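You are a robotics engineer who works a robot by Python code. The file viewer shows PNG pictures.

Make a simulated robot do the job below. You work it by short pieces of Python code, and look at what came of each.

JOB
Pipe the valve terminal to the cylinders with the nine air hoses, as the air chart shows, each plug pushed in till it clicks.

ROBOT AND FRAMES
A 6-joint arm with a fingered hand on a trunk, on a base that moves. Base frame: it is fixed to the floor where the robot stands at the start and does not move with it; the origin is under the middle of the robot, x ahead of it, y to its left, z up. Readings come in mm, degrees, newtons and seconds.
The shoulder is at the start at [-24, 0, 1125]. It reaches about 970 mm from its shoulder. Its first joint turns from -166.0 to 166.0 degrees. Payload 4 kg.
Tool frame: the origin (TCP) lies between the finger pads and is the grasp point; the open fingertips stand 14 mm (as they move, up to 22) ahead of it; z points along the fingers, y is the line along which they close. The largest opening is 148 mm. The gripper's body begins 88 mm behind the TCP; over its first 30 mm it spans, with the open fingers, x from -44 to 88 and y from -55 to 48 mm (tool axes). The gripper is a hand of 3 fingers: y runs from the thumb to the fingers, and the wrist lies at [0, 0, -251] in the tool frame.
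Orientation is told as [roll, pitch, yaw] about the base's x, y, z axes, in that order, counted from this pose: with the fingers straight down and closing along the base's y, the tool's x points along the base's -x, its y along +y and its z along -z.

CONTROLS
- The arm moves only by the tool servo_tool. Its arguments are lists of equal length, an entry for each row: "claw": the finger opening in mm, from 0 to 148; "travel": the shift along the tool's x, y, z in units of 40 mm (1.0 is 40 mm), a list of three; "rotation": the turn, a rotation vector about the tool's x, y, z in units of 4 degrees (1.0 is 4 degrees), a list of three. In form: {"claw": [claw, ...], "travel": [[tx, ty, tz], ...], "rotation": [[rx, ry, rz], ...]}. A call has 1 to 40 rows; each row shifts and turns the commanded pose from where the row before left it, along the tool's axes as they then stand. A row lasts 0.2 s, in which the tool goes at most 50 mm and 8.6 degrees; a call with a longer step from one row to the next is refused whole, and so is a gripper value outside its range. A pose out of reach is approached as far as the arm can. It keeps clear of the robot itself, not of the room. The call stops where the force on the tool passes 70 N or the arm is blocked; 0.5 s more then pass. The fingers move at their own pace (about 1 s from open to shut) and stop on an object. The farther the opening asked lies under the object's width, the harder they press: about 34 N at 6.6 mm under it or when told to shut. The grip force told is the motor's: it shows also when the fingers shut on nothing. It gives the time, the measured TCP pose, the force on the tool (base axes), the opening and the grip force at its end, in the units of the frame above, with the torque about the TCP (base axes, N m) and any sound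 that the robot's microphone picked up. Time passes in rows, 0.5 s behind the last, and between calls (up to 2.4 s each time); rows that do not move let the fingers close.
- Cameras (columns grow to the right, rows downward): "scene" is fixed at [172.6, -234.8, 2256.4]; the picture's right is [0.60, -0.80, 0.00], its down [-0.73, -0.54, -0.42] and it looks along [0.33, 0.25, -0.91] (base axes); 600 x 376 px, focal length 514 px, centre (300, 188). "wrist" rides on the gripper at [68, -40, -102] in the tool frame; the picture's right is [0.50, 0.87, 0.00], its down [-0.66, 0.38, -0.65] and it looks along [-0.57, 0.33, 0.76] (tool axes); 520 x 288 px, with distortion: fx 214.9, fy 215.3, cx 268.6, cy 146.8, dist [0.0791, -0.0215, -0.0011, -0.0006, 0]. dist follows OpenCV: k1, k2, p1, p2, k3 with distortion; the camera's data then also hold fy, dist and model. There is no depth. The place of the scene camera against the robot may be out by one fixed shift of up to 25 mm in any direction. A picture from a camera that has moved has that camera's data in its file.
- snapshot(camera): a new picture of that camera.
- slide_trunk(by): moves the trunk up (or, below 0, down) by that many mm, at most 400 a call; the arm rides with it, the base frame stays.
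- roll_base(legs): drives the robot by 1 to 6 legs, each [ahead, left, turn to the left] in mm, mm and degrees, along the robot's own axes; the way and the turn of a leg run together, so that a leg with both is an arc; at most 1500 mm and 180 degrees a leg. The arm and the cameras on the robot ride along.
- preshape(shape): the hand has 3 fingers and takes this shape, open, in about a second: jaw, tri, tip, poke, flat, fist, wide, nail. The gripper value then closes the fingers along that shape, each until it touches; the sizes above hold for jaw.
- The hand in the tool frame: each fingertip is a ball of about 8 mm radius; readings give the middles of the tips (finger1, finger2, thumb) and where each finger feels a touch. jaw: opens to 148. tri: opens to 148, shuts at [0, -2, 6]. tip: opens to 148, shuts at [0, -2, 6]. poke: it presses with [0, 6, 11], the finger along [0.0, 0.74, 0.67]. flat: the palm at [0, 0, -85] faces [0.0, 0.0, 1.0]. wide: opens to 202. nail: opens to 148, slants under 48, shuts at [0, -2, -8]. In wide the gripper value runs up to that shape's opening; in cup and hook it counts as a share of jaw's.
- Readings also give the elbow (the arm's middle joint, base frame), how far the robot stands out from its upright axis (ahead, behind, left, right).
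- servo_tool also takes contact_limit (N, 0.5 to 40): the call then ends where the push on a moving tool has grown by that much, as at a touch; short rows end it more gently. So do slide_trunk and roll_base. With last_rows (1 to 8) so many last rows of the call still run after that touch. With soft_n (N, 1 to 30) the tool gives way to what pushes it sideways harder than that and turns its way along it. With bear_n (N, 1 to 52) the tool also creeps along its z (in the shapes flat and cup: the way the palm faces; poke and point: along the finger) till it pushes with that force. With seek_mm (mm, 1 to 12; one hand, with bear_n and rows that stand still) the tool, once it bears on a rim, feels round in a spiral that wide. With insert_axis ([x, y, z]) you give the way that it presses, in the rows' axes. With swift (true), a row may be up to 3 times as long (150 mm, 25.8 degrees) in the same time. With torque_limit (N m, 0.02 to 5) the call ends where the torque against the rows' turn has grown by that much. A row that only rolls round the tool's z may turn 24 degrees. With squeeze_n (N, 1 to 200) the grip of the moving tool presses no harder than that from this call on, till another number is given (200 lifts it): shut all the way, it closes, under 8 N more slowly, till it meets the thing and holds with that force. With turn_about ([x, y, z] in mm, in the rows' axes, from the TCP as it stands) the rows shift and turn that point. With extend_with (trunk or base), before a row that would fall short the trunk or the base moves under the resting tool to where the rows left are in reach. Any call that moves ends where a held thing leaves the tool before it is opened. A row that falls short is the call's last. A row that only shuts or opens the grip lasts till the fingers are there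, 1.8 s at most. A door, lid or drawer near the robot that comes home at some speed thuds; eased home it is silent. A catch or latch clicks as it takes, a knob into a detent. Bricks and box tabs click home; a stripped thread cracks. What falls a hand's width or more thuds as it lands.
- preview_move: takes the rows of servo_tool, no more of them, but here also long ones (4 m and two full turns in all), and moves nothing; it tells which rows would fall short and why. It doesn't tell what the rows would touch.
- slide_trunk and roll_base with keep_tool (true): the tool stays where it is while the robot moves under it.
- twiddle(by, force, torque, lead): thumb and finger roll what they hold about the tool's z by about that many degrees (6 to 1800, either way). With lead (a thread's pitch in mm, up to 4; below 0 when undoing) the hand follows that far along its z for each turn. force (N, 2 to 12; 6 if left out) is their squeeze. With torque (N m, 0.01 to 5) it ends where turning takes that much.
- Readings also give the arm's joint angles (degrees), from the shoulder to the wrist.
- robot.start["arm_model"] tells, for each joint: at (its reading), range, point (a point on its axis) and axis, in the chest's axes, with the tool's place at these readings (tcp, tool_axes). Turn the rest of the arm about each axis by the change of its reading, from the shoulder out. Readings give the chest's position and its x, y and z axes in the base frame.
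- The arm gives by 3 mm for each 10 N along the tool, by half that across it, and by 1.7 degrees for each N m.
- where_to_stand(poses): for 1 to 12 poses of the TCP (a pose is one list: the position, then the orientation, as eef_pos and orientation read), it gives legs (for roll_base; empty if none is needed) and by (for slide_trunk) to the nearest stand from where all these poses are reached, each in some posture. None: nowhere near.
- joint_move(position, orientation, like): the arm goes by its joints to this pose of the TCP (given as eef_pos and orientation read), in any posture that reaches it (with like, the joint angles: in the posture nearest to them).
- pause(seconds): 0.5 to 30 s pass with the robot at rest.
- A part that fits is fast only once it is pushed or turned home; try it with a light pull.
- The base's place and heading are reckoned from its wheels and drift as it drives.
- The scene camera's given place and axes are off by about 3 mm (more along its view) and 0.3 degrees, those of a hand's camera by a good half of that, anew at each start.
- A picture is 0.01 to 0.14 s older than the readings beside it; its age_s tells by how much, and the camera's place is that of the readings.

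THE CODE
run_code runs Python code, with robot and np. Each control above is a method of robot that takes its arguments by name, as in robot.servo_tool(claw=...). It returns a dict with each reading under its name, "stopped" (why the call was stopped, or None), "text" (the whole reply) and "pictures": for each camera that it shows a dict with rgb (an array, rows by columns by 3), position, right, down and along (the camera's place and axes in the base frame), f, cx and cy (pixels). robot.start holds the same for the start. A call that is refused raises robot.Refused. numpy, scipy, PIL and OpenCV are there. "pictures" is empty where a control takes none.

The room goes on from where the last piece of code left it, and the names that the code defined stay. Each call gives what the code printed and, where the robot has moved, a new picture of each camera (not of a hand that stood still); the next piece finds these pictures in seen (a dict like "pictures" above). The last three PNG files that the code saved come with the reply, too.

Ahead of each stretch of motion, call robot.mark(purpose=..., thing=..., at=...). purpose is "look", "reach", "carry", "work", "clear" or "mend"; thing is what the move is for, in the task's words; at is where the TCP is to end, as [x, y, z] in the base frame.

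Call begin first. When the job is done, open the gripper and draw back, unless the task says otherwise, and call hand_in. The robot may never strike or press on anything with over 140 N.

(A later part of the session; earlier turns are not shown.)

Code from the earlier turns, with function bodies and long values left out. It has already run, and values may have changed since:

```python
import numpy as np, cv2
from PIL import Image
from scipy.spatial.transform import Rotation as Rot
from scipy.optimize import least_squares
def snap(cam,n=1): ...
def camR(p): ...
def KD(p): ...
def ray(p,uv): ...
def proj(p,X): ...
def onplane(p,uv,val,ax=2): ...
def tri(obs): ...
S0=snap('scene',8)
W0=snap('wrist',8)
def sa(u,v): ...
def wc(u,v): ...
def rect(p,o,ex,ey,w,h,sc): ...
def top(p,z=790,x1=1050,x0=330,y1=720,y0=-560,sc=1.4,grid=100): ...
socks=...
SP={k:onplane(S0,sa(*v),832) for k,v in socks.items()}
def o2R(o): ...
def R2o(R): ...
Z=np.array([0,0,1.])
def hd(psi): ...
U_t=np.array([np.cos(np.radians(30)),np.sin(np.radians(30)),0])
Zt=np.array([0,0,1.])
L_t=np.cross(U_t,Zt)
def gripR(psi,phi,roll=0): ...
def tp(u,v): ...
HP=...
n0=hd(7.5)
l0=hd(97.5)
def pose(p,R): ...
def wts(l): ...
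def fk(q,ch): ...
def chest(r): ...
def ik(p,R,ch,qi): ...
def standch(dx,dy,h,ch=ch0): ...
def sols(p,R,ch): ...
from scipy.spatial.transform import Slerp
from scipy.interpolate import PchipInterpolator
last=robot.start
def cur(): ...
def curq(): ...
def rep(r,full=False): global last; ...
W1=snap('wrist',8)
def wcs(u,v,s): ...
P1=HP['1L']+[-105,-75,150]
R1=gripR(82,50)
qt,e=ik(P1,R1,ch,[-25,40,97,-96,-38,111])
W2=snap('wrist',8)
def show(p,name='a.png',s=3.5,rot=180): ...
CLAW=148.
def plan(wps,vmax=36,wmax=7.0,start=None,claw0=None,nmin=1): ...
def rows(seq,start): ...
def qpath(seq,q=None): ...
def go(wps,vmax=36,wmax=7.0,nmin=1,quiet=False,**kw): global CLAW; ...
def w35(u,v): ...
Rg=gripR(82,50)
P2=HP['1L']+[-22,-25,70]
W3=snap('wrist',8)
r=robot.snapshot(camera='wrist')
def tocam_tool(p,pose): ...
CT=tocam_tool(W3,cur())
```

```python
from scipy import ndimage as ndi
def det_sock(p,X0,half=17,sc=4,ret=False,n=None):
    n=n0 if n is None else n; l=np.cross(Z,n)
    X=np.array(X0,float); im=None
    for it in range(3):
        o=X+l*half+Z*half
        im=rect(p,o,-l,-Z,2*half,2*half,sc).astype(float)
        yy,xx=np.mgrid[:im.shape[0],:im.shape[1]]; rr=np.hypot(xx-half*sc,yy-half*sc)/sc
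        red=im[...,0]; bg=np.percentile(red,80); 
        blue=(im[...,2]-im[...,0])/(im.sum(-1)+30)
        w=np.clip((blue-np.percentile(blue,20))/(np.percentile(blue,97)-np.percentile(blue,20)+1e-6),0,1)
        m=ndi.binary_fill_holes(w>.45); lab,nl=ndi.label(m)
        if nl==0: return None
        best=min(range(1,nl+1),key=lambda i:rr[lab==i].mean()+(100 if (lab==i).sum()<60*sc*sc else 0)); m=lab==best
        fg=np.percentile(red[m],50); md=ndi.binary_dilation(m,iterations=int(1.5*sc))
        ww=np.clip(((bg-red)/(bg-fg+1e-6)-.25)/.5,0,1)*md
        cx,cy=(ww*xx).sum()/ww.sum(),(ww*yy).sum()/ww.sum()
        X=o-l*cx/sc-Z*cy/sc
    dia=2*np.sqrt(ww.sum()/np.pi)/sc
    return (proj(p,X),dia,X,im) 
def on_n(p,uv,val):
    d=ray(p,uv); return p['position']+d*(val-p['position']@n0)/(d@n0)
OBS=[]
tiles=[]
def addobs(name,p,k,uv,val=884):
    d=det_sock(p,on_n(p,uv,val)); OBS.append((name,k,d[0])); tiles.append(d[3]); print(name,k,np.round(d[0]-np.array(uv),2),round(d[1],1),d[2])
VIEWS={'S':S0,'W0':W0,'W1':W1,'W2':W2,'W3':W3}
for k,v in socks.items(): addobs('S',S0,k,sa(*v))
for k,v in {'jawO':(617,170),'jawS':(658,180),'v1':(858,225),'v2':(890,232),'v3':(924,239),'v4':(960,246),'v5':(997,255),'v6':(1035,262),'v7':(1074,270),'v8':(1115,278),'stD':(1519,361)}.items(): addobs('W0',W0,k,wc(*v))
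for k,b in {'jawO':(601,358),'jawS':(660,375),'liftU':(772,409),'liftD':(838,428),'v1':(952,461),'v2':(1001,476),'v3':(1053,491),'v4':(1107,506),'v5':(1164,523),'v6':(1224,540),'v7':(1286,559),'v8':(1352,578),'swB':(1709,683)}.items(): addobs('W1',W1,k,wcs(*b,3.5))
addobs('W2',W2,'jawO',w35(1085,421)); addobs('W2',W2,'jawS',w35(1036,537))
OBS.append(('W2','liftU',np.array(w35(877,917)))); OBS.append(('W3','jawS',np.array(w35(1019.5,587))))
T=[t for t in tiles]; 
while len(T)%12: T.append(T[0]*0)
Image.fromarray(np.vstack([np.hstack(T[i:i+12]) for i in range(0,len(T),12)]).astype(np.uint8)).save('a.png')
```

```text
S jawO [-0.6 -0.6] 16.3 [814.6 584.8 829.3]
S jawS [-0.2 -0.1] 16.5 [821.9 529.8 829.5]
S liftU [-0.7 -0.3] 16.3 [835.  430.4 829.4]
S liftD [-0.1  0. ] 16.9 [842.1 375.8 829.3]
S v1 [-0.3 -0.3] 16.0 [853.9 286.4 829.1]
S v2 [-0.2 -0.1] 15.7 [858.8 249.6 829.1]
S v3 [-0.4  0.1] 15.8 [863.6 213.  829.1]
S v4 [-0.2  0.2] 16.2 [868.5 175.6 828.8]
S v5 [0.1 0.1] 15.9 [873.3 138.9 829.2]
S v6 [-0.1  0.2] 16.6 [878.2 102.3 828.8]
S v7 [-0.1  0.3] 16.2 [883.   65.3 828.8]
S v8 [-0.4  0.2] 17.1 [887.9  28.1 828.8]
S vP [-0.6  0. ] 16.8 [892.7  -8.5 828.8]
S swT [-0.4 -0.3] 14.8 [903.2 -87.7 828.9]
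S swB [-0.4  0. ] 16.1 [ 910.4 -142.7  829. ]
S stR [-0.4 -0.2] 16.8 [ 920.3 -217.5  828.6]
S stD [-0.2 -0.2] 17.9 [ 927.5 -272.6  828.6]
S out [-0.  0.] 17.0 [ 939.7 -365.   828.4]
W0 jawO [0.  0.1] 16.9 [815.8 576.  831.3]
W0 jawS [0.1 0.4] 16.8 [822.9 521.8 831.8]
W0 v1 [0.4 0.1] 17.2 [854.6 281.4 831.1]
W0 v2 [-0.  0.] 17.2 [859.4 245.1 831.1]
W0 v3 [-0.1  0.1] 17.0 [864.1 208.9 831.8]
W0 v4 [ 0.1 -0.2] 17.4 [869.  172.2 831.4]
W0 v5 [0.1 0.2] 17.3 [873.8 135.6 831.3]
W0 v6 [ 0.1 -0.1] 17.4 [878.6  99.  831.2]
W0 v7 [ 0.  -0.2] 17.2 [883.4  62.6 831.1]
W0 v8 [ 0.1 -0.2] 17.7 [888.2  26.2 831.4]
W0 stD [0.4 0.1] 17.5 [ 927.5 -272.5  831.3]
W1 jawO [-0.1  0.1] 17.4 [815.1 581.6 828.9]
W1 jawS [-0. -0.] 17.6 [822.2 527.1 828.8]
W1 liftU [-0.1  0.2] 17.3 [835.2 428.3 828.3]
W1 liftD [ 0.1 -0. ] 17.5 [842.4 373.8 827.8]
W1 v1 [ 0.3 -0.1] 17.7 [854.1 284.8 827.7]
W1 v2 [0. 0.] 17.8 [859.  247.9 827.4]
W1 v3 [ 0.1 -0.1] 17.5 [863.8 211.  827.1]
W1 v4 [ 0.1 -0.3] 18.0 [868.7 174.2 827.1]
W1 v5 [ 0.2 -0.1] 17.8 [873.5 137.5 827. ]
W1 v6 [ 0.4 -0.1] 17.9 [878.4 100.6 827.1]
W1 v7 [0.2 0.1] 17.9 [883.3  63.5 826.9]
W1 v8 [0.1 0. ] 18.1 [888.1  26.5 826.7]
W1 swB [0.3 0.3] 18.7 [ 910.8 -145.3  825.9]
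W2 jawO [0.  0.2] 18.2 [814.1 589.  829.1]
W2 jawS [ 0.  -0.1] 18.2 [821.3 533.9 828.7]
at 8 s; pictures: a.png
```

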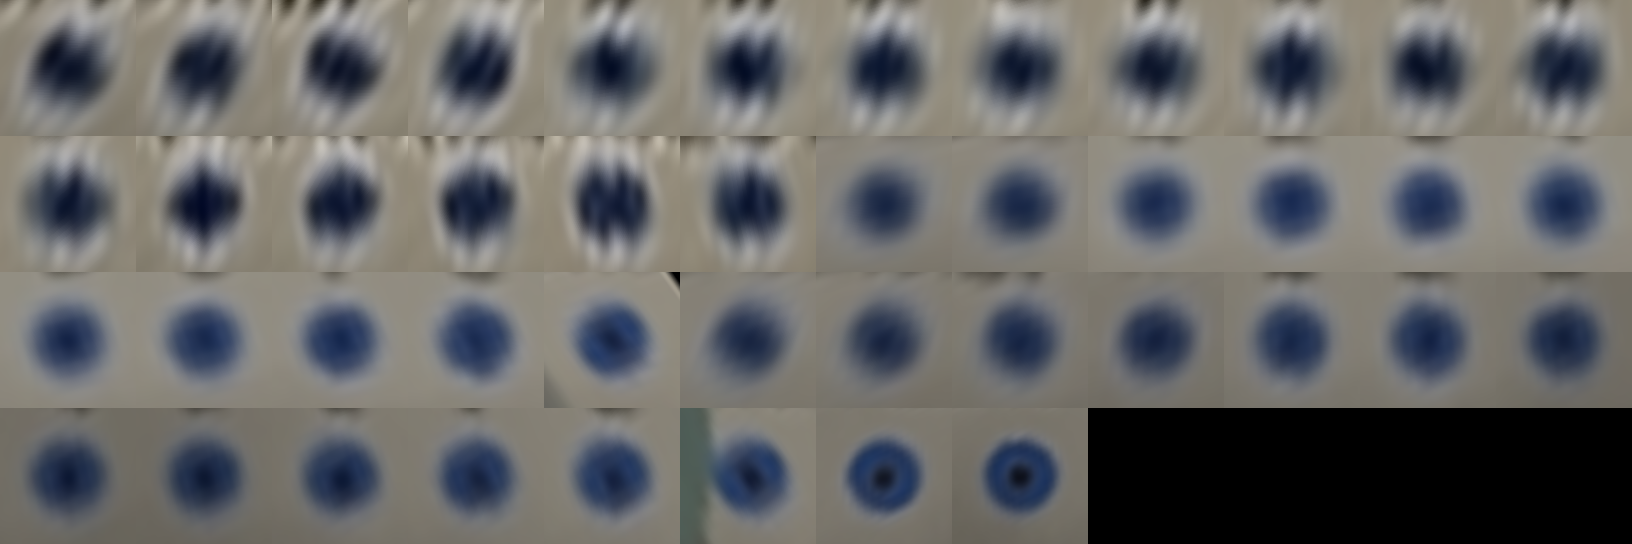

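```python
SK=list(socks)
def adj(p,dp,dr,dpw=np.zeros(3),drw=np.zeros(3)):
    q=dict(p); R=camR(p).T
    R2=Rot.from_rotvec(np.radians(drw)).as_matrix()@R@Rot.from_rotvec(np.radians(dr)).as_matrix()
    q['position']=p['position']+R@dp+dpw; q['right'],q['down'],q['along']=R2.T; return q
FREE={'1L':{'W1':wcs(617,434,3.5),'W2':w35(939,429),'W3':w35(863,412),'S':sa(663,336)},
 'boxTL':{'W2':w35(1246,345),'W3':w35(1391,255),'W1':wcs(541,281,3.5)},
 'liftBL':{'W2':w35(899,653),'W3':w35(803,762)},'boxBR':{'W2':w35(927,594),'W3':w35(850,672)},
 'scr':{'W2':w35(1257,385),'W3':w35(1404,325),'W1':wcs(559,277,3.5)},'scr2':{'W2':w35(1158,641),'W3':w35(1242,799),'W1':wcs(681,310,3.5)}}
def BA(verbose=True,spos=.5,srot=.1):
    global CAL,SOCK,n0,l0,FACE,ZS,SCAL,FP
    vn=[v for v in VIEWS if v!='S']; fn=list(FREE)
    F0=[tri([(VIEWS[v],uv) for v,uv in FREE[k].items()])[0] for k in fn]
    x0=np.r_[7.5,884,828,[SP[k]@hd(97.5) for k in SK],np.zeros(12),np.zeros(6*len(vn)),np.ravel(F0)]
    def un(x):
        n=hd(x[0]); l=hd(x[0]+90); S={k:n*x[1]+l*x[3+i]+Z*x[2] for i,k in enumerate(SK)}
        a=x[21:33]; V={'S':adj(VIEWS['S'],np.zeros(3),a[3:6],a[:3])}
        for i,v in enumerate(vn):
            e=x[33+6*i:39+6*i]; V[v]=adj(VIEWS[v],a[6:9],a[9:12],e[:3],e[3:])
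        Fp=dict(zip(fn,x[33+6*len(vn):].reshape(-1,3))); return S,V,a,Fp
    def f(x):
        S,V,a,Fp=un(x); r=[]
        for v,k,uv in OBS: r+=list((proj(V[v],S[k])-uv)/(.2 if v in('S','W0','W1') else .3))
        for k in fn:
            for v,uv in FREE[k].items(): r+=list((proj(V[v],Fp[k])-np.array(uv))/.6)
        r+=list(a[:3]/14)+list(a[3:6]/.3)+list(a[6:9]/1.8)+list(a[9:]/.2)
        for i,v in enumerate(vn):
            e=x[33+6*i:39+6*i]; r+=list(e/(np.array([5,5,1,.15,.15,.5]) if v=='W0' else np.array([spos]*3+[srot]*3)))
        r+=list(np.diff(x[7:16],2)/.1)
        return np.array(r)
    s=least_squares(f,x0,loss='soft_l1',f_scale=2); x=s.x; S,V,a,Fp=un(x)
    cov=np.linalg.pinv(s.jac.T@s.jac); sd=np.sqrt(np.diag(cov))
    CAL=a[6:].copy(); SCAL=a[:6].copy(); SOCK=S; n0=hd(x[0]); l0=hd(x[0]+90); FACE=x[1]; ZS=x[2]; FP=Fp
    if verbose:
        with np.printoptions(precision=2):
            print('line',x[:3],sd[:3],'cost',round(s.cost,1),len(s.fun)); print('lat',x[3:21]); print('scene',a[:6],'wrist',a[6:],sd[27:33])
            for i,v in enumerate(vn[-8:]): j=vn.index(v); print(v,x[33+6*j:39+6*j])
            for k in fn: print(k,Fp[k],round(Fp[k]@n0-FACE,1))
    return s
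s=BA()
```

```text
line [  7.44 875.95 840.97] [0.21 2.37 2.7 ] cost 380.3 169
lat [ 469.93  416.88  314.19  263.39  175.52  139.29  103.07   66.84   30.61   -5.61  -41.83  -78.06 -114.28 -192.   -245.47 -319.24 -373.22 -463.65]
scene [ 11.21   6.68 -27.64   0.15  -0.26   0.  ] wrist [ 2.6   3.3  -0.25 -0.15  0.19 -0.15] [1.45 1.49 1.8  0.16 0.14 0.16]
W0 [-1.2   0.68  0.1   0.12 -0.    0.08]
W1 [-0.35  0.03  0.33  0.03  0.02  0.02]
W2 [ 0.48  0.18 -0.88 -0.06  0.03  0.04]
W3 [-0.11 -0.23  0.38 -0.01 -0.03 -0.  ]
1L [777.24 548.41 799.09] -34.3
boxTL [812.55 622.19 891.55] 10.3
liftBL [830.87 466.1  785.69] 8.3
boxBR [821.68 492.7  794.05] 2.6
scr [822.48 611.29 895.69] 18.7
scr2 [833.66 505.5  896.93] 16.1
at 8 s; pictures: none, as the robot has not moved
```

```python
with np.printoptions(precision=1):
    i=0
    for v,k,uv in OBS:
        print(v,k,s.fun[i:i+2]*(.2 if v in('S','W0','W1') else .3),end=' | '); i+=2
    print()
    for k in FREE:
        for v in FREE[k]: print(k,v,s.fun[i:i+2]*.6); i+=2
print(s.nfev,s.status)
```

```text
S jawO [-0.1 -0.1] | S jawS [-0.4 -0.2] | S liftU [0.9 0.4] | S liftD [0.1 0.1] | S v1 [ 0. -0.] | S v2 [0. 0.] | S v3 [0.1 0.1] | S v4 [-0.1 -0.1] | S v5 [-0.  0.] | S v6 [0.1 0. ] | S v7 [ 0. -0.] | S v8 [-0.1 -0. ] | S vP [0. 0.] | S swT [-0.  0.] | S swB [-0.1 -0. ] | S stR [ 0. -0.] | S stD [0. 0.] | S out [ 0. -0.] | W0 jawO [-0.1  0. ] | W0 jawS [ 0.2 -0. ] | W0 v1 [-0.1  0.1] | W0 v2 [-0.1  0.1] | W0 v3 [-0.1 -0.2] | W0 v4 [-0. -0.] | W0 v5 [0. 0.] | W0 v6 [0.1 0. ] | W0 v7 [0.  0.1] | W0 v8 [ 0. -0.] | W0 stD [ 0. -0.] | W1 jawO [0.2 0. ] | W1 jawS [0.5 0.1] | W1 liftU [-1.  -0.3] | W1 liftD [0.1 0.1] | W1 v1 [0. 0.] | W1 v2 [0.1 0. ] | W1 v3 [0.1 0.1] | W1 v4 [0. 0.] | W1 v5 [-0. -0.] | W1 v6 [-0.  -0.1] | W1 v7 [ 0. -0.]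 | W1 v8 [-0. -0.] | W1 swB [-0.1  0. ] | W2 jawO [-0.2  0.2] | W2 jawS [-0.2  0.3] | W2 liftU [ 15.2 -36.9] | W3 jawS [-0.1  0.3] | 
1L W1 [-0.2  0.4]
1L W2 [-0.1  0.8]
1L W3 [-0.3 -0.5]
1L S [-0.1 -1. ]
boxTL W2 [0.3 0. ]
boxTL W3 [ 0.  -0.1]
boxTL W1 [-0.5 -0.5]
liftBL W2 [-0.3 -0.2]
liftBL W3 [0.2 0.1]
boxBR W2 [0.2 0.2]
boxBR W3 [-0.1 -0.1]
scr W2 [-0.6 -0.1]
scr W3 [ 0.2 -0.1]
scr W1 [-0.7  0.3]
scr2 W2 [-0.5  0.3]
scr2 W3 [ 0.3 -0.2]
scr2 W1 [0. 0.]
21 2
at 8 s; pictures: none, as the robot has not moved
```

```python
OBS=[(v,'liftD' if (v,k)==('W2','liftU') else k,uv) for v,k,uv in OBS]
s=BA()
def C(p): return adj(p,CAL[:3],CAL[3:])
def CS(p): return adj(p,np.zeros(3),SCAL[3:],SCAL[:3])
Image.fromarray(np.hstack([rect(C(W),SOCK['jawO']+l0*50+Z*75,-l0,-Z,180,150,5) for W in (W2,W3)])).save('a.png')
```

```text
line [  7.43 882.59 833.76] [0.2  1.82 2.11] cost 8.2 169
lat [ 474.19  419.31  319.73  264.85  175.62  138.79  101.95   65.12   28.28   -8.56  -45.4   -82.25 -119.09 -198.16 -252.84 -327.69 -382.65 -474.79]
scene [ 5.28  4.13 -9.82  0.06 -0.08  0.03] wrist [ 1.97  2.73 -0.07 -0.15  0.1  -0.11] [1.33 1.39 1.79 0.15 0.13 0.15]
W0 [-3.96  0.86 -0.06  0.07  0.05  0.02]
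W1 [-0.12  0.1   0.12  0.01 -0.    0.05]
W2 [-0.01 -0.23 -0.26 -0.07  0.03 -0.01]
W3 [ 0.15  0.12  0.16  0.02 -0.02 -0.  ]
1L [780.06 551.06 792.96] -37.8
boxTL [812.82 622.99 890.28] 4.0
liftBL [834.26 466.15 779.98] 4.9
boxBR [825.53 493.54 787.79] -0.2
scr [823.27 612.51 894.17] 13.0
scr2 [836.46 506.39 894.48] 12.3
at 8 s; pictures: a.png
```

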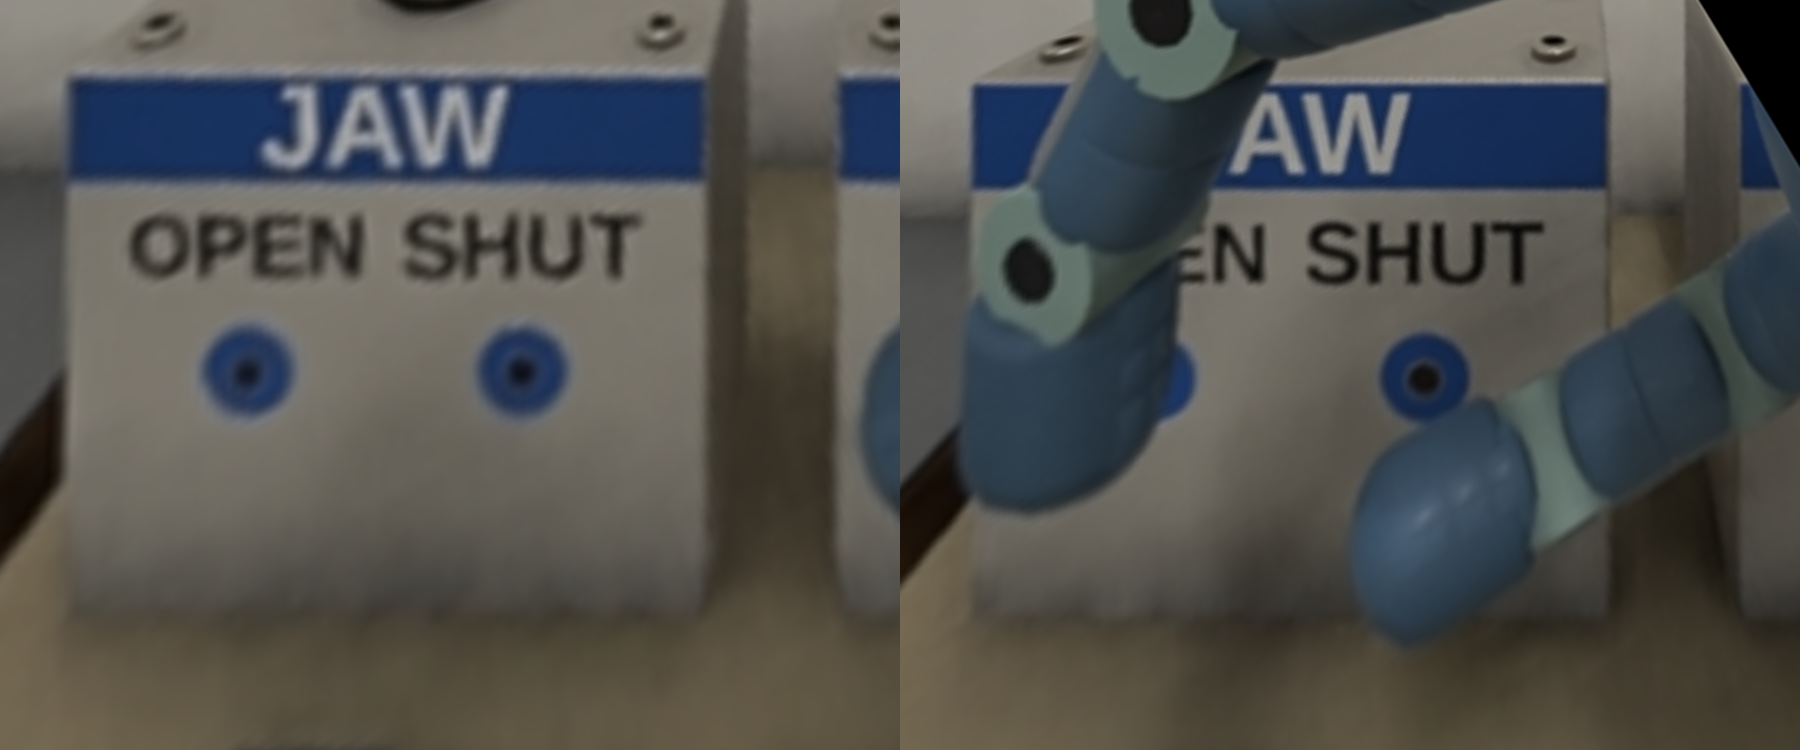

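```python
CT=tocam_tool(C(W3),cur())
def ball(im,cam,X,r,s,col=(255,255,0)):
    X=np.array(X,float); v=X-cam['position']; D=np.linalg.norm(v); v/=D; a=np.cross(v,[0.1,.2,1]); a/=np.linalg.norm(a); b=np.cross(v,a)
    t=np.linspace(0,2*np.pi,40)[:,None]; uv=(proj(cam,X+r*(np.cos(t)*a+np.sin(t)*b))+.5)*s-.5
    cv2.polylines(im,[np.round(uv*4).astype(np.int32)],True,col,1,cv2.LINE_AA,2)
def big(p,s): return cv2.resize(p['rgb'],None,fx=s,fy=s,interpolation=cv2.INTER_CUBIC)
im=big(W3,7)
for t in last['fingertips']: ball(im,CT,t,8,7)
Image.fromarray(im[400:1500,1100:2700]).save('a.png')
im2=big(W2,3.5)
for t in robot.start['fingertips']: ball(im2,CT,t,8,3.5)
Image.fromarray(im2).save('c.png')
Image.fromarray(top(C(W3),z=793,x1=830,x0=740,y1=600,y0=470,sc=12,grid=10)).save('b.png')
```

```text
at 8 s; pictures: a.png, c.png, b.png
```

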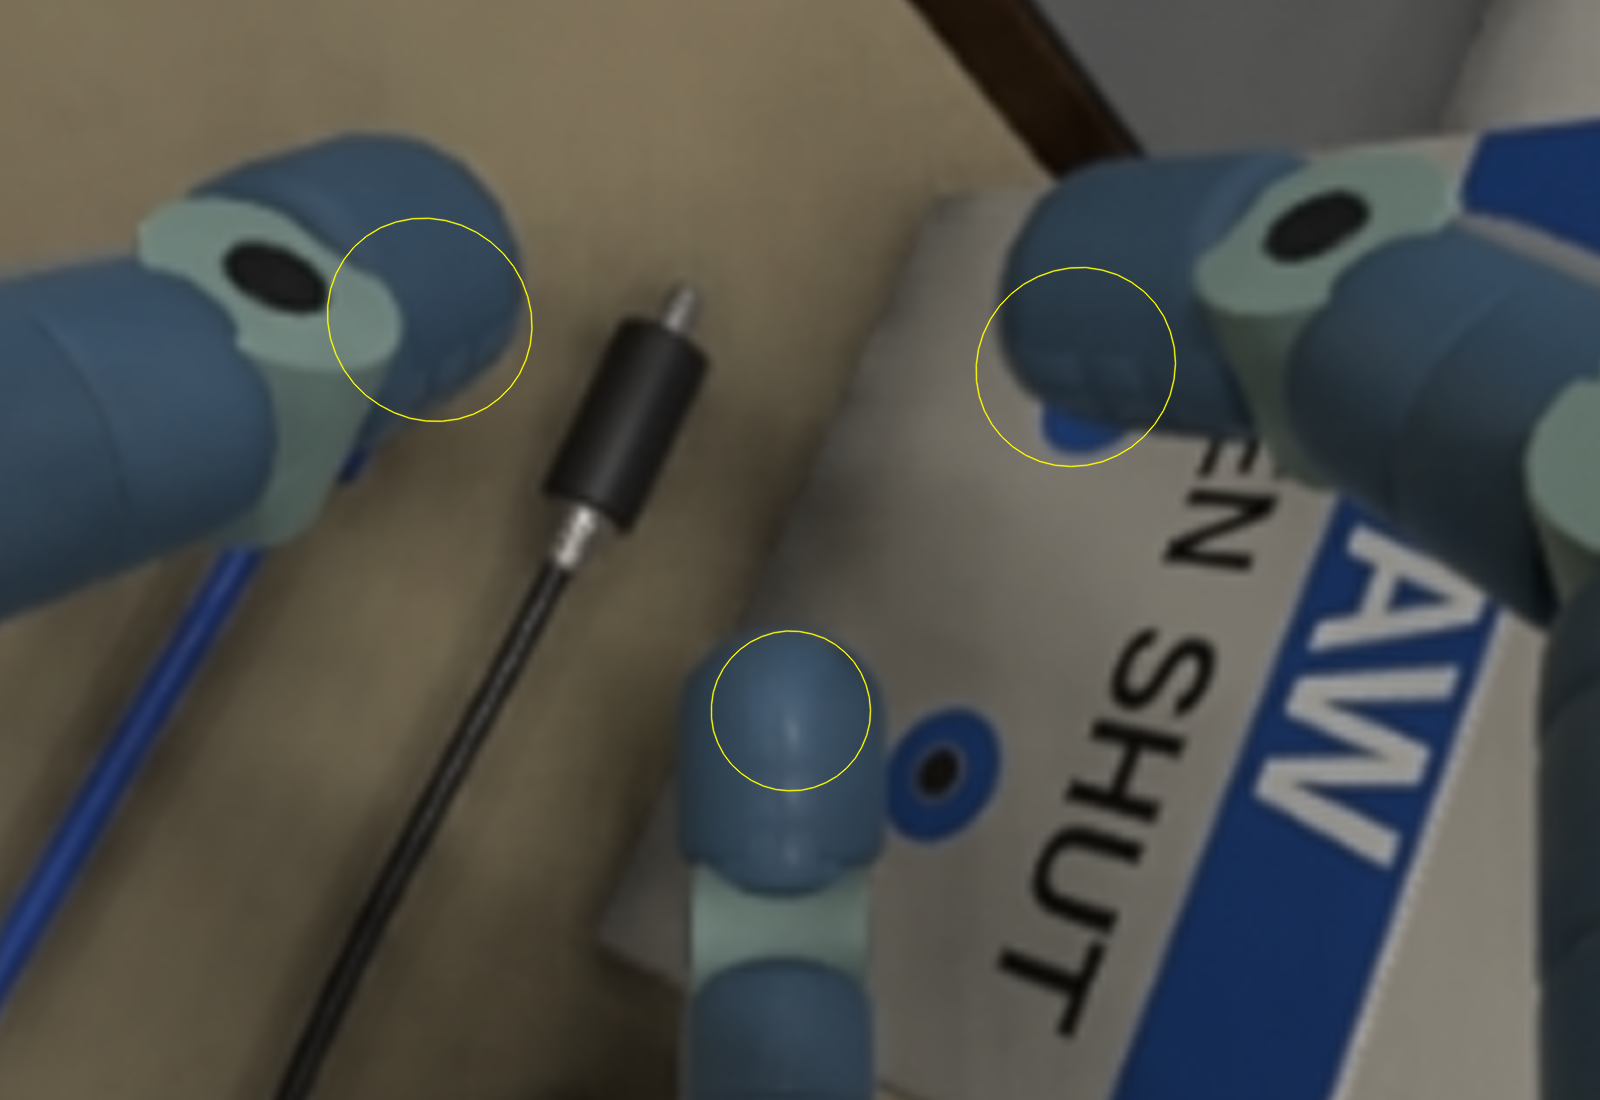

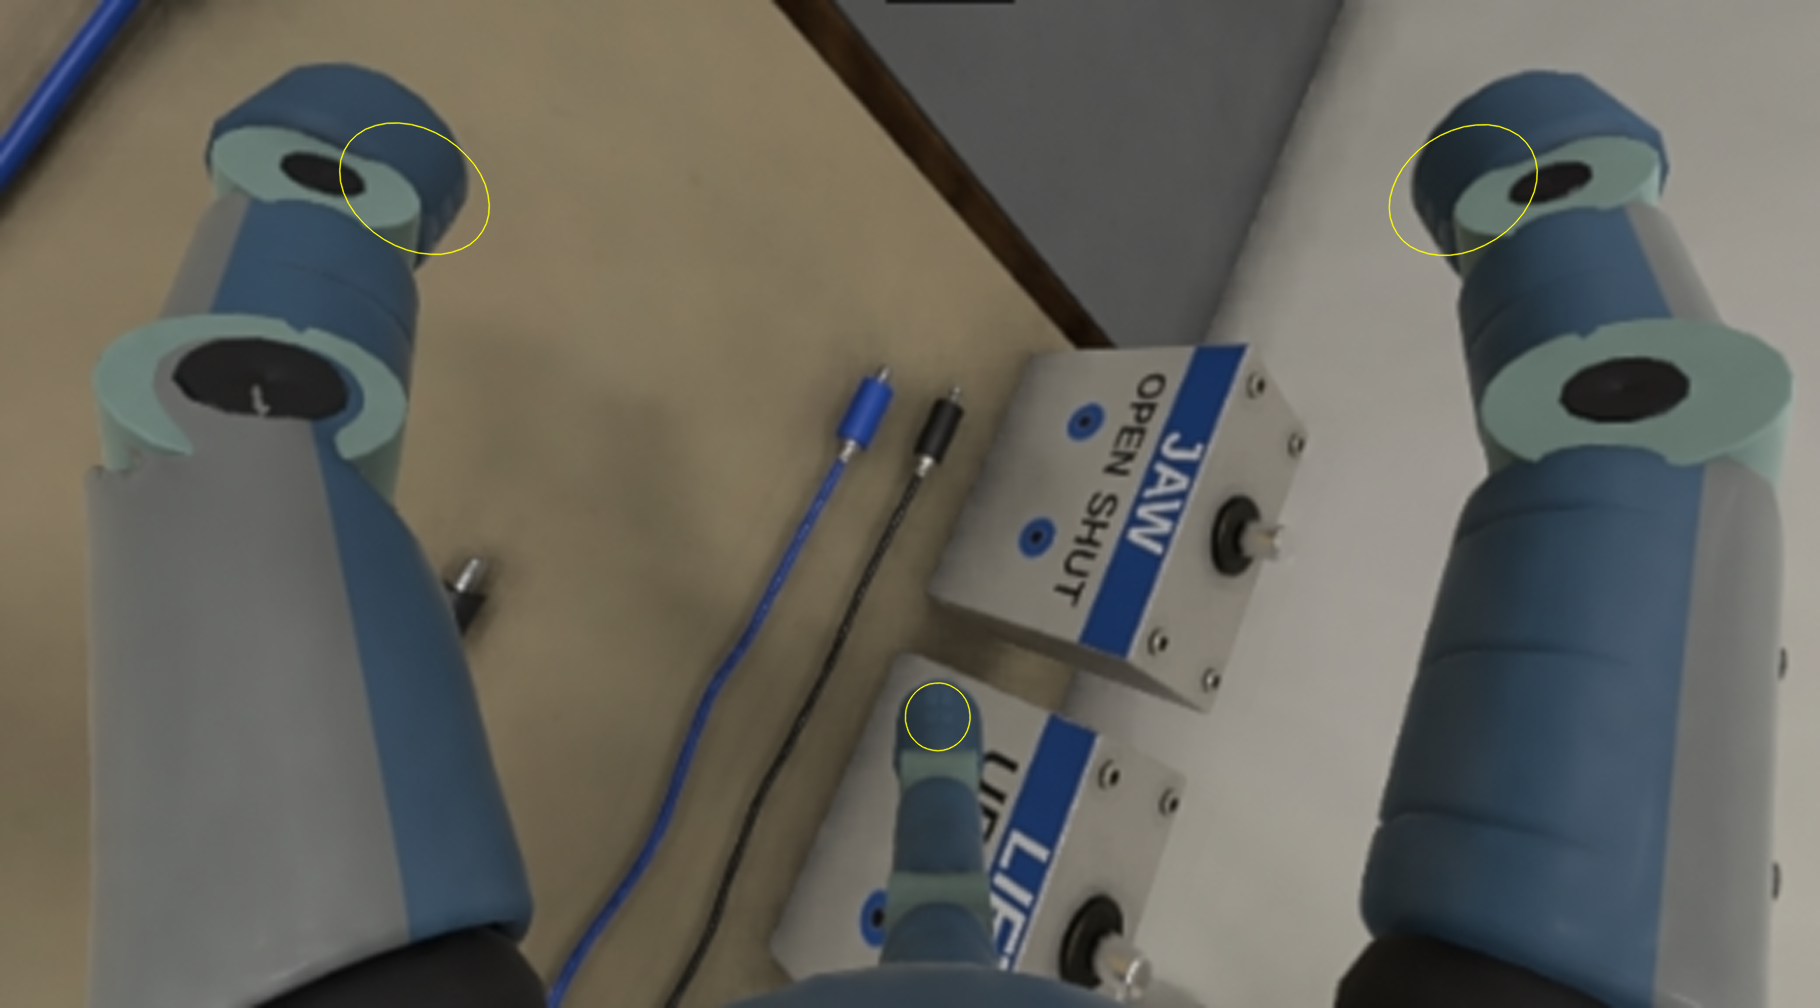

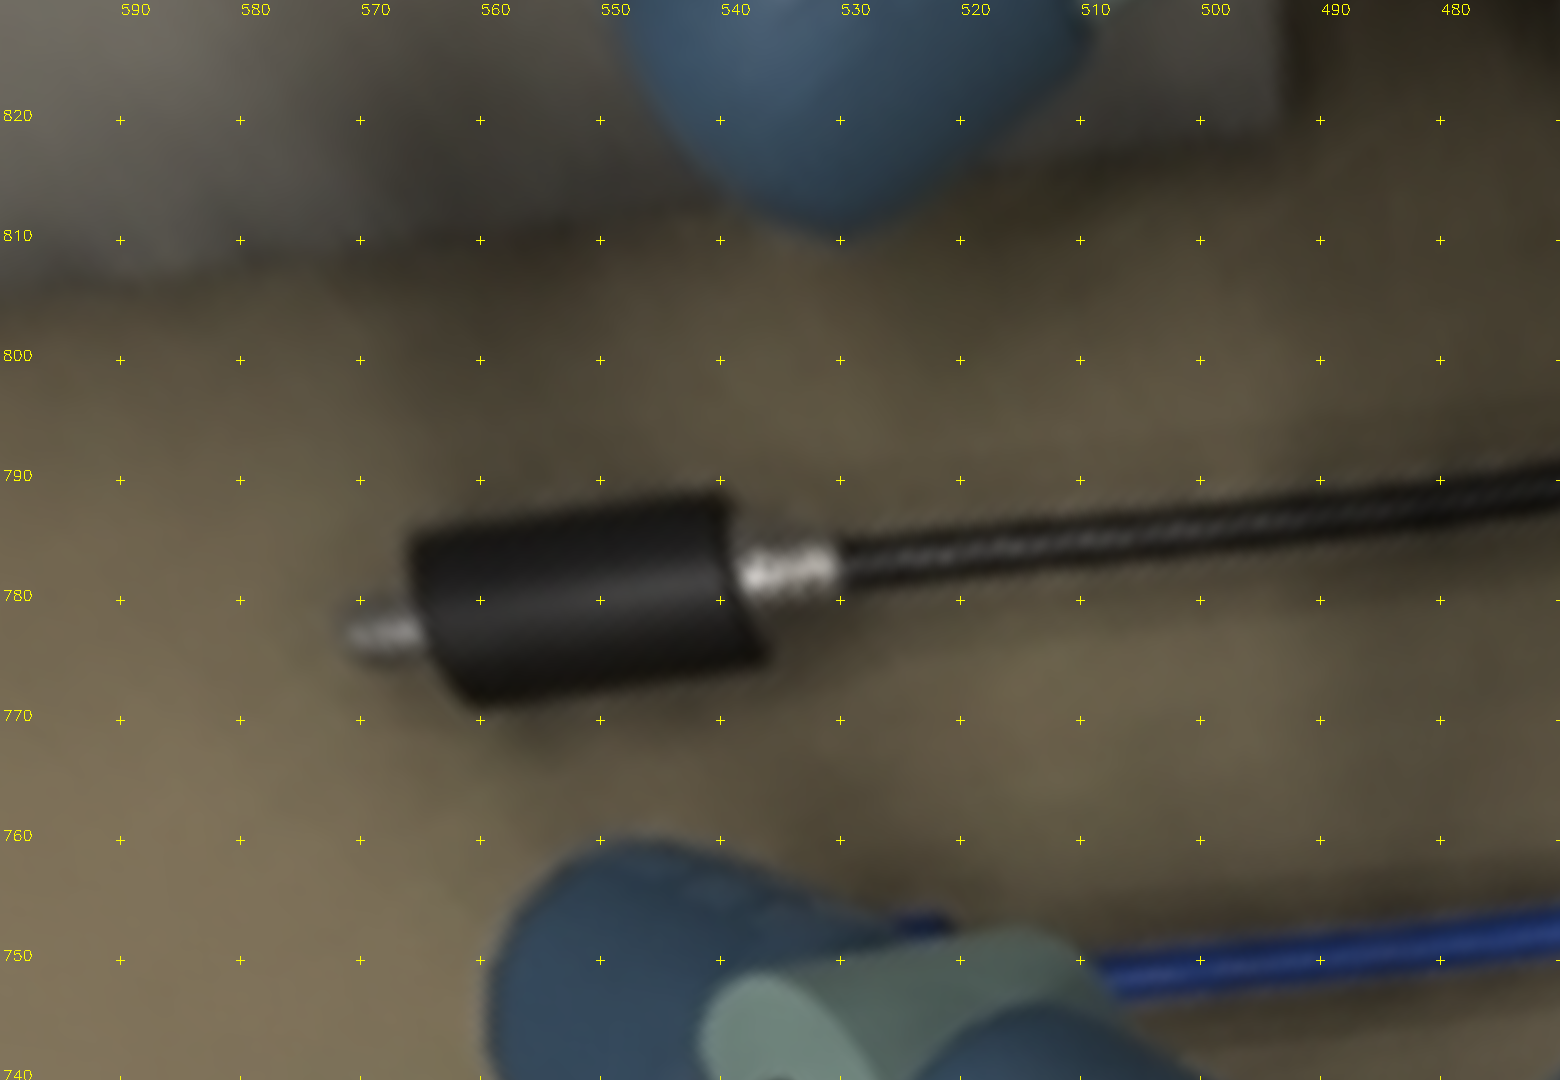

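```python
RB,LB,RN,LN,RC,LC=6.,25.,2.1,8.,2.8,8.
def cyl_pts(c,d,r,s0,s1,n=32):
    a=np.cross(d,[.05,.1,1]); a/=np.linalg.norm(a); b=np.cross(d,a); t=np.linspace(0,2*np.pi,n,endpoint=False)[:,None]
    ring=r*(np.cos(t)*a+np.sin(t)*b); return c+d*s0+ring, c+d*s1+ring
def draw_plug(im,cam,c,d,s,off=(0,0),col=(255,255,0)):
    for r,s0,s1 in [(RB,-LB/2,LB/2),(RN,LB/2,LB/2+LN),(RC,-LB/2-LC,-LB/2)]:
        A,B=cyl_pts(c,d,r,s0,s1); uv=(proj(cam,np.vstack([A,B]))+.5-np.array(off))*s-.5
        h=cv2.convexHull(np.round(uv*4).astype(np.int32)); cv2.polylines(im,[h],True,col,1,cv2.LINE_AA,2)
def crop(p,uv,hw,hh,s,gam=.7):
    x0,y0=int(round(uv[0]-hw)),int(round(uv[1]-hh))
    pad=cv2.copyMakeBorder(p['rgb'],200,200,200,200,cv2.BORDER_CONSTANT)
    c=pad[y0+200:y0+200+2*hh,x0+200:x0+200+2*hw]
    c=cv2.resize(c,None,fx=s,fy=s,interpolation=cv2.INTER_CUBIC)
    return np.clip((c/255.)**gam*255,0,255).astype(np.uint8),(x0,y0)
def sd_hull(cam,c,d,r,s0,s1,G):
    A,B=cyl_pts(c,d,r,s0,s1); uv=proj(cam,np.vstack([A,B]))
    idx=cv2.convexHull(uv.astype(np.float32),returnPoints=False).ravel(); H=uv[idx]
    E=np.roll(H,-1,0)-H; N=np.stack([E[:,1],-E[:,0]],1); N/=np.linalg.norm(N,axis=1)[:,None]+1e-9
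    if ((H.mean(0)-H)*N).sum(1).mean()>0: N=-N
    return (G@N.T-(H*N).sum(1)).max(1)
def plugness(rgb,col):
    r,g,b=[rgb[...,i].astype(float) for i in range(3)]
    if col=='blue': return np.clip((b-(r+g)/2*1.0-0)/(b+15),-1,1)
    if col=='red': return np.clip((r-(g+b)/2)/(r+15),-1,1)
    return -(r+g)/2/100
def fit_table(cam,c0,psi0,col,z,free=False):
    uv=proj(cam,c0); D=np.linalg.norm(c0-cam['position']); h=int(24*cam['f']/D)+3
    x0,y0=int(uv[0])-h,int(uv[1])-h
    yy,xx=np.mgrid[max(y0,0):min(y0+2*h,cam['rgb'].shape[0]),max(x0,0):min(x0+2*h,cam['rgb'].shape[1])]
    G=np.stack([xx.ravel(),yy.ravel()],1).astype(float); I=cam['rgb'][yy,xx].reshape(-1,3).astype(float)
    x=np.array([c0[0],c0[1],psi0,RB,LB])
    def sdf(x): return sd_hull(cam,np.array([x[0],x[1],z]),hd(x[2]),x[3] if free else RB,-(x[4] if free else LB)/2,(x[4] if free else LB)/2,G)
    val=plugness(I,col); px=cam['f']/D
    for it,(sig,band) in enumerate([(2.*px,9*px),(1.*px,5*px),(.6,3*px),(.6,2.5*px)]):
        sd=sdf(x); ins=sd<-1.5*px; out=(sd>1.5*px)&(sd<5*px)
        fg=np.percentile(val[ins],60); bg=np.median(val[out]); m=np.clip(((val-bg)/(fg-bg)-.2)/.6,0,1)
        c=np.array([x[0],x[1],z]); d=hd(x[2])
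        use=(np.abs(sd)<band)
        if it>=2: use&=(sd_hull(cam,c,d,RC+.7,-LB/2-20,-LB/2,G)>0)&((sd_hull(cam,c,d,RN+.7,LB/2,LB/2+LN,G)>0)|(col!='black'))
        s=least_squares(lambda x:np.r_[(1/(1+np.exp(np.clip(sdf(x)/sig*2,-30,30)))-m)[use],(x[2]-psi0)*.002,(x[3]-RB)*.001,(x[4]-LB)*.001],x,diff_step=None,x_scale=[1,1,3,1,1],loss='soft_l1',f_scale=.4); x=s.x
    return np.array([x[0],x[1],z]),x[2],x[3:],np.sqrt(np.mean(s.fun**2))
ZP=792.5
tl=[]
for W,k,col in [(W3,'1L','black'),(W2,'1L','black'),(W2,'2L','blue')]:
    cam=C(W); c,psi,dim,e=fit_table(cam,np.r_[HP[k][:2],ZP],97,col,ZP,True); print(k,c,round(psi,1),dim,round(e,2))
    im,off=crop(cam,proj(cam,c),28,28,10); draw_plug(im,cam,c,hd(psi),10,off); tl.append(im)
Image.fromarray(np.hstack(tl)).save('a.png')
```

```text
1L [780.1 550.3 792.5] 97.8 [ 6.9 24.8] 0.12
1L [780.3 551.3 792.5] 97.6 [ 6.9 24.4] 0.11
2L [745.7 534.1 792.5] 97.0 [ 7.1 24.8] 0.07
at 8 s; pictures: a.png
```

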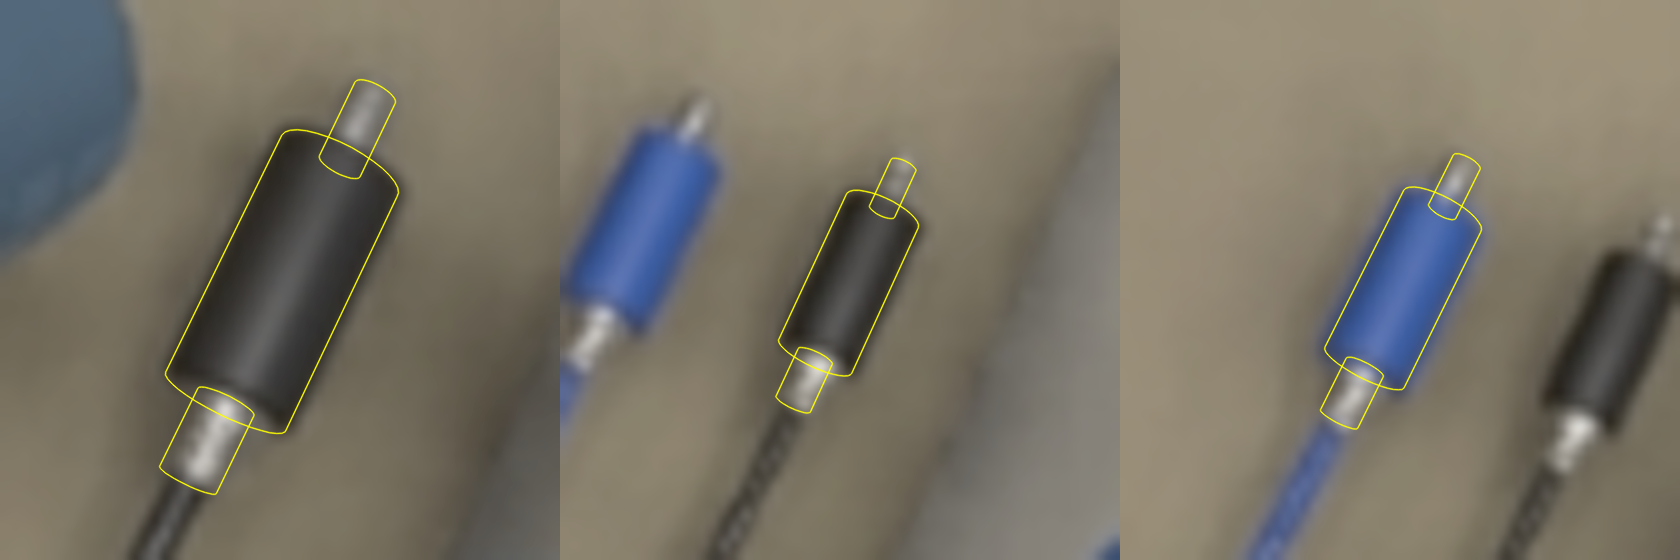

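```python
RB,LB,RN,LN=6.8,24.7,2.3,8.3
c2,psi2=np.array([745.7,534.1,792.5]),97.0
PT=-U_t*8.7+L_t*1.5+Zt*6
def tcp_for(pinch,R): return pinch-R@PT
Rg=gripR(psi2,50); pin=c2-hd(psi2)*8
Pa=tcp_for(np.r_[pin[:2],835]-hd(psi2)*8,Rg); Pb=tcp_for(np.r_[pin[:2],806],Rg)
robot.mark(purpose='reach',thing='blue air hose, left plug',at=[float(x) for x in Pb])
go([(Pa,Rg,30),(Pb,Rg,30)],vmax=12,wmax=5)
W4=snap('wrist',6); CT=tocam_tool(C(W4),cur())
im=big(W4,3.5)
for t in last['fingertips']: ball(im,CT,t,8,3.5)
draw_plug(im,C(W4),c2,hd(psi2),3.5)
Image.fromarray(im).save('a.png')
p,R=cur(); print(np.array(last['fingertips'])@R.T+p)
```

```text
t 9.8 p [748.1, 527.3, 817.2] o [30.8, 41.5, -41.2] F [-0.7, 0.1, 1.0] w 29.6 ff 0.1 tips [[19.7, 10.4, 6.1], [-19.6, 11.4, 5.8], [0.2, -22.2, 6.1]] q [ -25.   62.    0.   72. -110.  -47.  112.] stop None ["joints allow a turn about the tool's z of: [60.0, -280.0]"]
  err [ 0.1 -0.   0.7] [-0.  -0.1 -0.1] rows 8
[[745.  546.1 830.3]
 [768.  526.9 804.9]
 [729.2 522.6 804.9]]
at 10 s; pictures: scene, wrist, a.png
```

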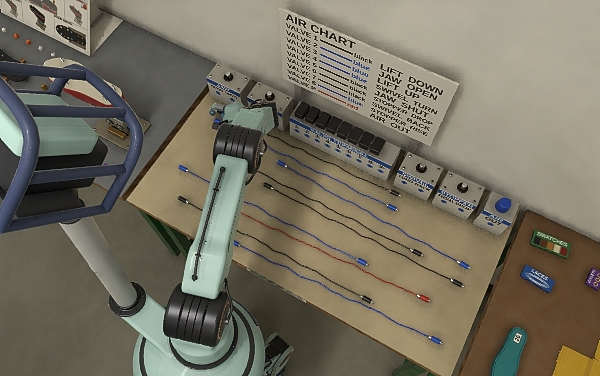

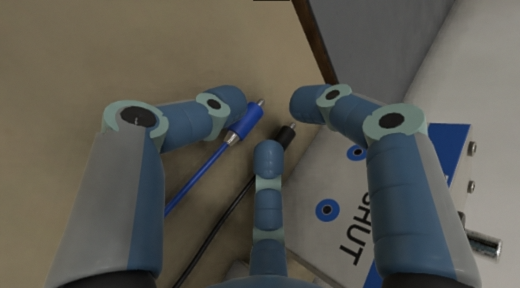

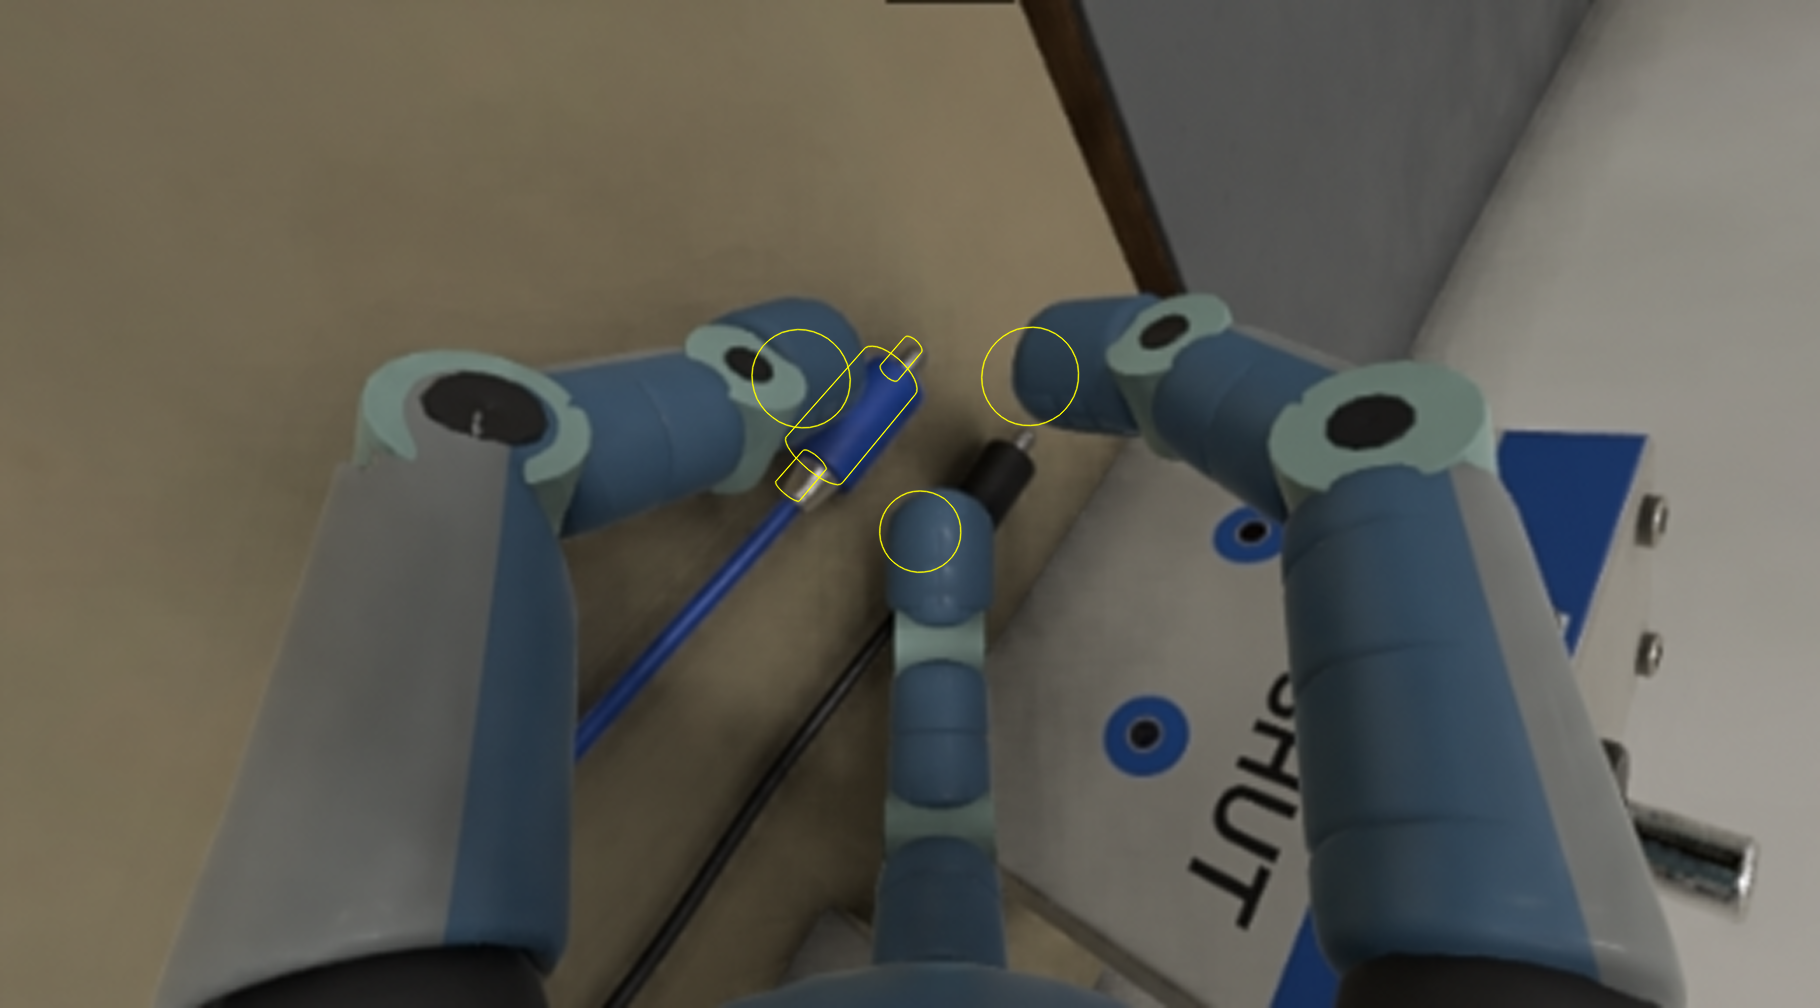

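```python
r=robot.snapshot(camera='wrist'); print(r.keys())
with np.printoptions(precision=3):
    for W,ps in [(W0,(np.array(robot.start['eef_pos']),o2R(robot.start['orientation']))),(W4,cur()),(seen['wrist'],cur())]:
        t=tocam_tool(W,ps); print(t['position'],t['right'],t['along'], W['position'])
VIEWS['W4']=W4
d=det_sock(C(W4),SOCK['jawS']); print(d[0],d[1],d[2]-SOCK['jawS']); OBS.append(('W4','jawS',d[0]))
OBS.append(('W4','jawO',np.array(w35(1252,532))))
FREE['scr']['W4']=w35(1657,519); FREE['scr2']['W4']=None; del FREE['scr2']['W4']
del FREE['scr']['W4']
FREE['boxTL']['W4']=w35(1646,436)
s=BA()
```

```text
dict_keys(['stopped', 'text', 'taken', 'pictures'])
[  68.53   -40.144 -100.77 ] [0.501 0.865 0.004] [-0.566  0.325  0.758] [ 259.    69.7 1224.8]
[  69.682  -37.88  -101.899] [ 0.5    0.866 -0.   ] [-0.568  0.328  0.755] [687.  468.2 914.4]
[  69.682  -37.88  -101.899] [ 0.5    0.866 -0.   ] [-0.568  0.328  0.755] [687.  468.2 914.4]
[326.6 209.5] 17.352330199668653 [-0.   0.1  2.6]
line [  7.41 882.55 834.5 ] [0.19 1.75 1.89] cost 12.8 181
lat [ 474.18  419.67  319.99  265.21  176.    139.21  102.43   65.64   28.86   -7.93  -44.71  -81.5  -118.28 -197.2  -251.7  -326.51 -381.35 -473.34]
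scene [  6.4    3.86 -11.53   0.08  -0.12   0.04] wrist [ 1.71  2.45  0.03 -0.2   0.14 -0.12] [1.28 1.3  1.69 0.14 0.12 0.15]
W0 [-3.45  1.15 -0.06  0.05  0.04  0.01]
W1 [-0.07  0.16  0.16  0.01 -0.03  0.05]
W2 [ 0.17 -0.17 -0.05 -0.05 -0.02 -0.01]
W3 [ 0.39  0.18  0.65  0.06 -0.07 -0.01]
W4 [-0.48 -0.19 -0.8  -0.05  0.08  0.01]
1L [780.34 551.18 793.54] -37.6
boxTL [810.83 620.55 892.22] 1.6
liftBL [835.06 466.3  779.97] 5.7
boxBR [826.48 493.78 787.59] 0.7
scr [823.   612.18 894.95] 12.6
scr2 [836.61 506.5  895.  ] 12.4
at 10 s; pictures: none, as the robot has not moved
```

```python
print(last['pictures'].keys(), r['taken'])
for W,ps in [(last['pictures'].get('wrist'),cur()),(robot.start['pictures']['wrist'],(np.array(robot.start['eef_pos']),o2R(robot.start['orientation'])))]:
    if W is None: continue
    with np.printoptions(precision=3):
        t=tocam_tool(W,ps); print(t['position'],t['right'],t['along'], W['position'],W['age_s'])
print(np.abs(last['pictures']['wrist']['rgb'].astype(float)-W4['rgb']).mean())
print(fk(curq(),chest(last))[0], last['eef_pos'])
print(rep(robot.pause(seconds=0.5))['pictures'].keys())
W=robot.snapshot(camera='wrist')['pictures']['wrist']
with np.printoptions(precision=3):
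    t=tocam_tool(W,cur()); print(t['position'],t['right'],t['along'], W['position'])
```

```text
dict_keys([]) 
[  68.53   -40.144 -100.77 ] [0.501 0.865 0.004] [-0.566  0.325  0.758] [ 259.    69.7 1224.8] 0.096
Traceback (most recent call last):
  File "code23", line 7, in <module>
    print(np.abs(last['pictures']['wrist']['rgb'].astype(float)-W4['rgb']).mean())
                 ~~~~~~~~~~~~~~~~^^^^^^^^^
KeyError: 'wrist'
at 10 s; pictures: none, as the robot has not moved
```

```python
print(fk(curq(),chest(last))[0], last['eef_pos'])
rep(robot.pause(seconds=0.5))
W=robot.snapshot(camera='wrist')['pictures']['wrist']
with np.printoptions(precision=3):
    t=tocam_tool(W,cur()); print(t['position'],t['right'],t['along'], W['position'])
print(fk(curq(),chest(last))[0])
```

```text
[748.1 527.4 819.2] [748.1, 527.3, 817.2]
t 10.3 p [747.9, 527.2, 817.2] o [30.8, 41.5, -41.2] F [-0.5, -0.2, -0.1] w 29.6 ff 0.0 tips [[19.7, 10.4, 6.1], [-19.6, 11.4, 5.8], [0.2, -22.2, 6.1]] q [ -25.   62.    0.   72. -110.  -47.  112.] stop None ['mean force: [0.0, 0.18, 0.27]']
[  69.682  -37.88  -101.899] [ 0.5    0.866 -0.   ] [-0.569  0.328  0.754] [686.8 468.1 914.4]
[747.4 527.1 818.8]
at 10 s; pictures: scene, wrist
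```

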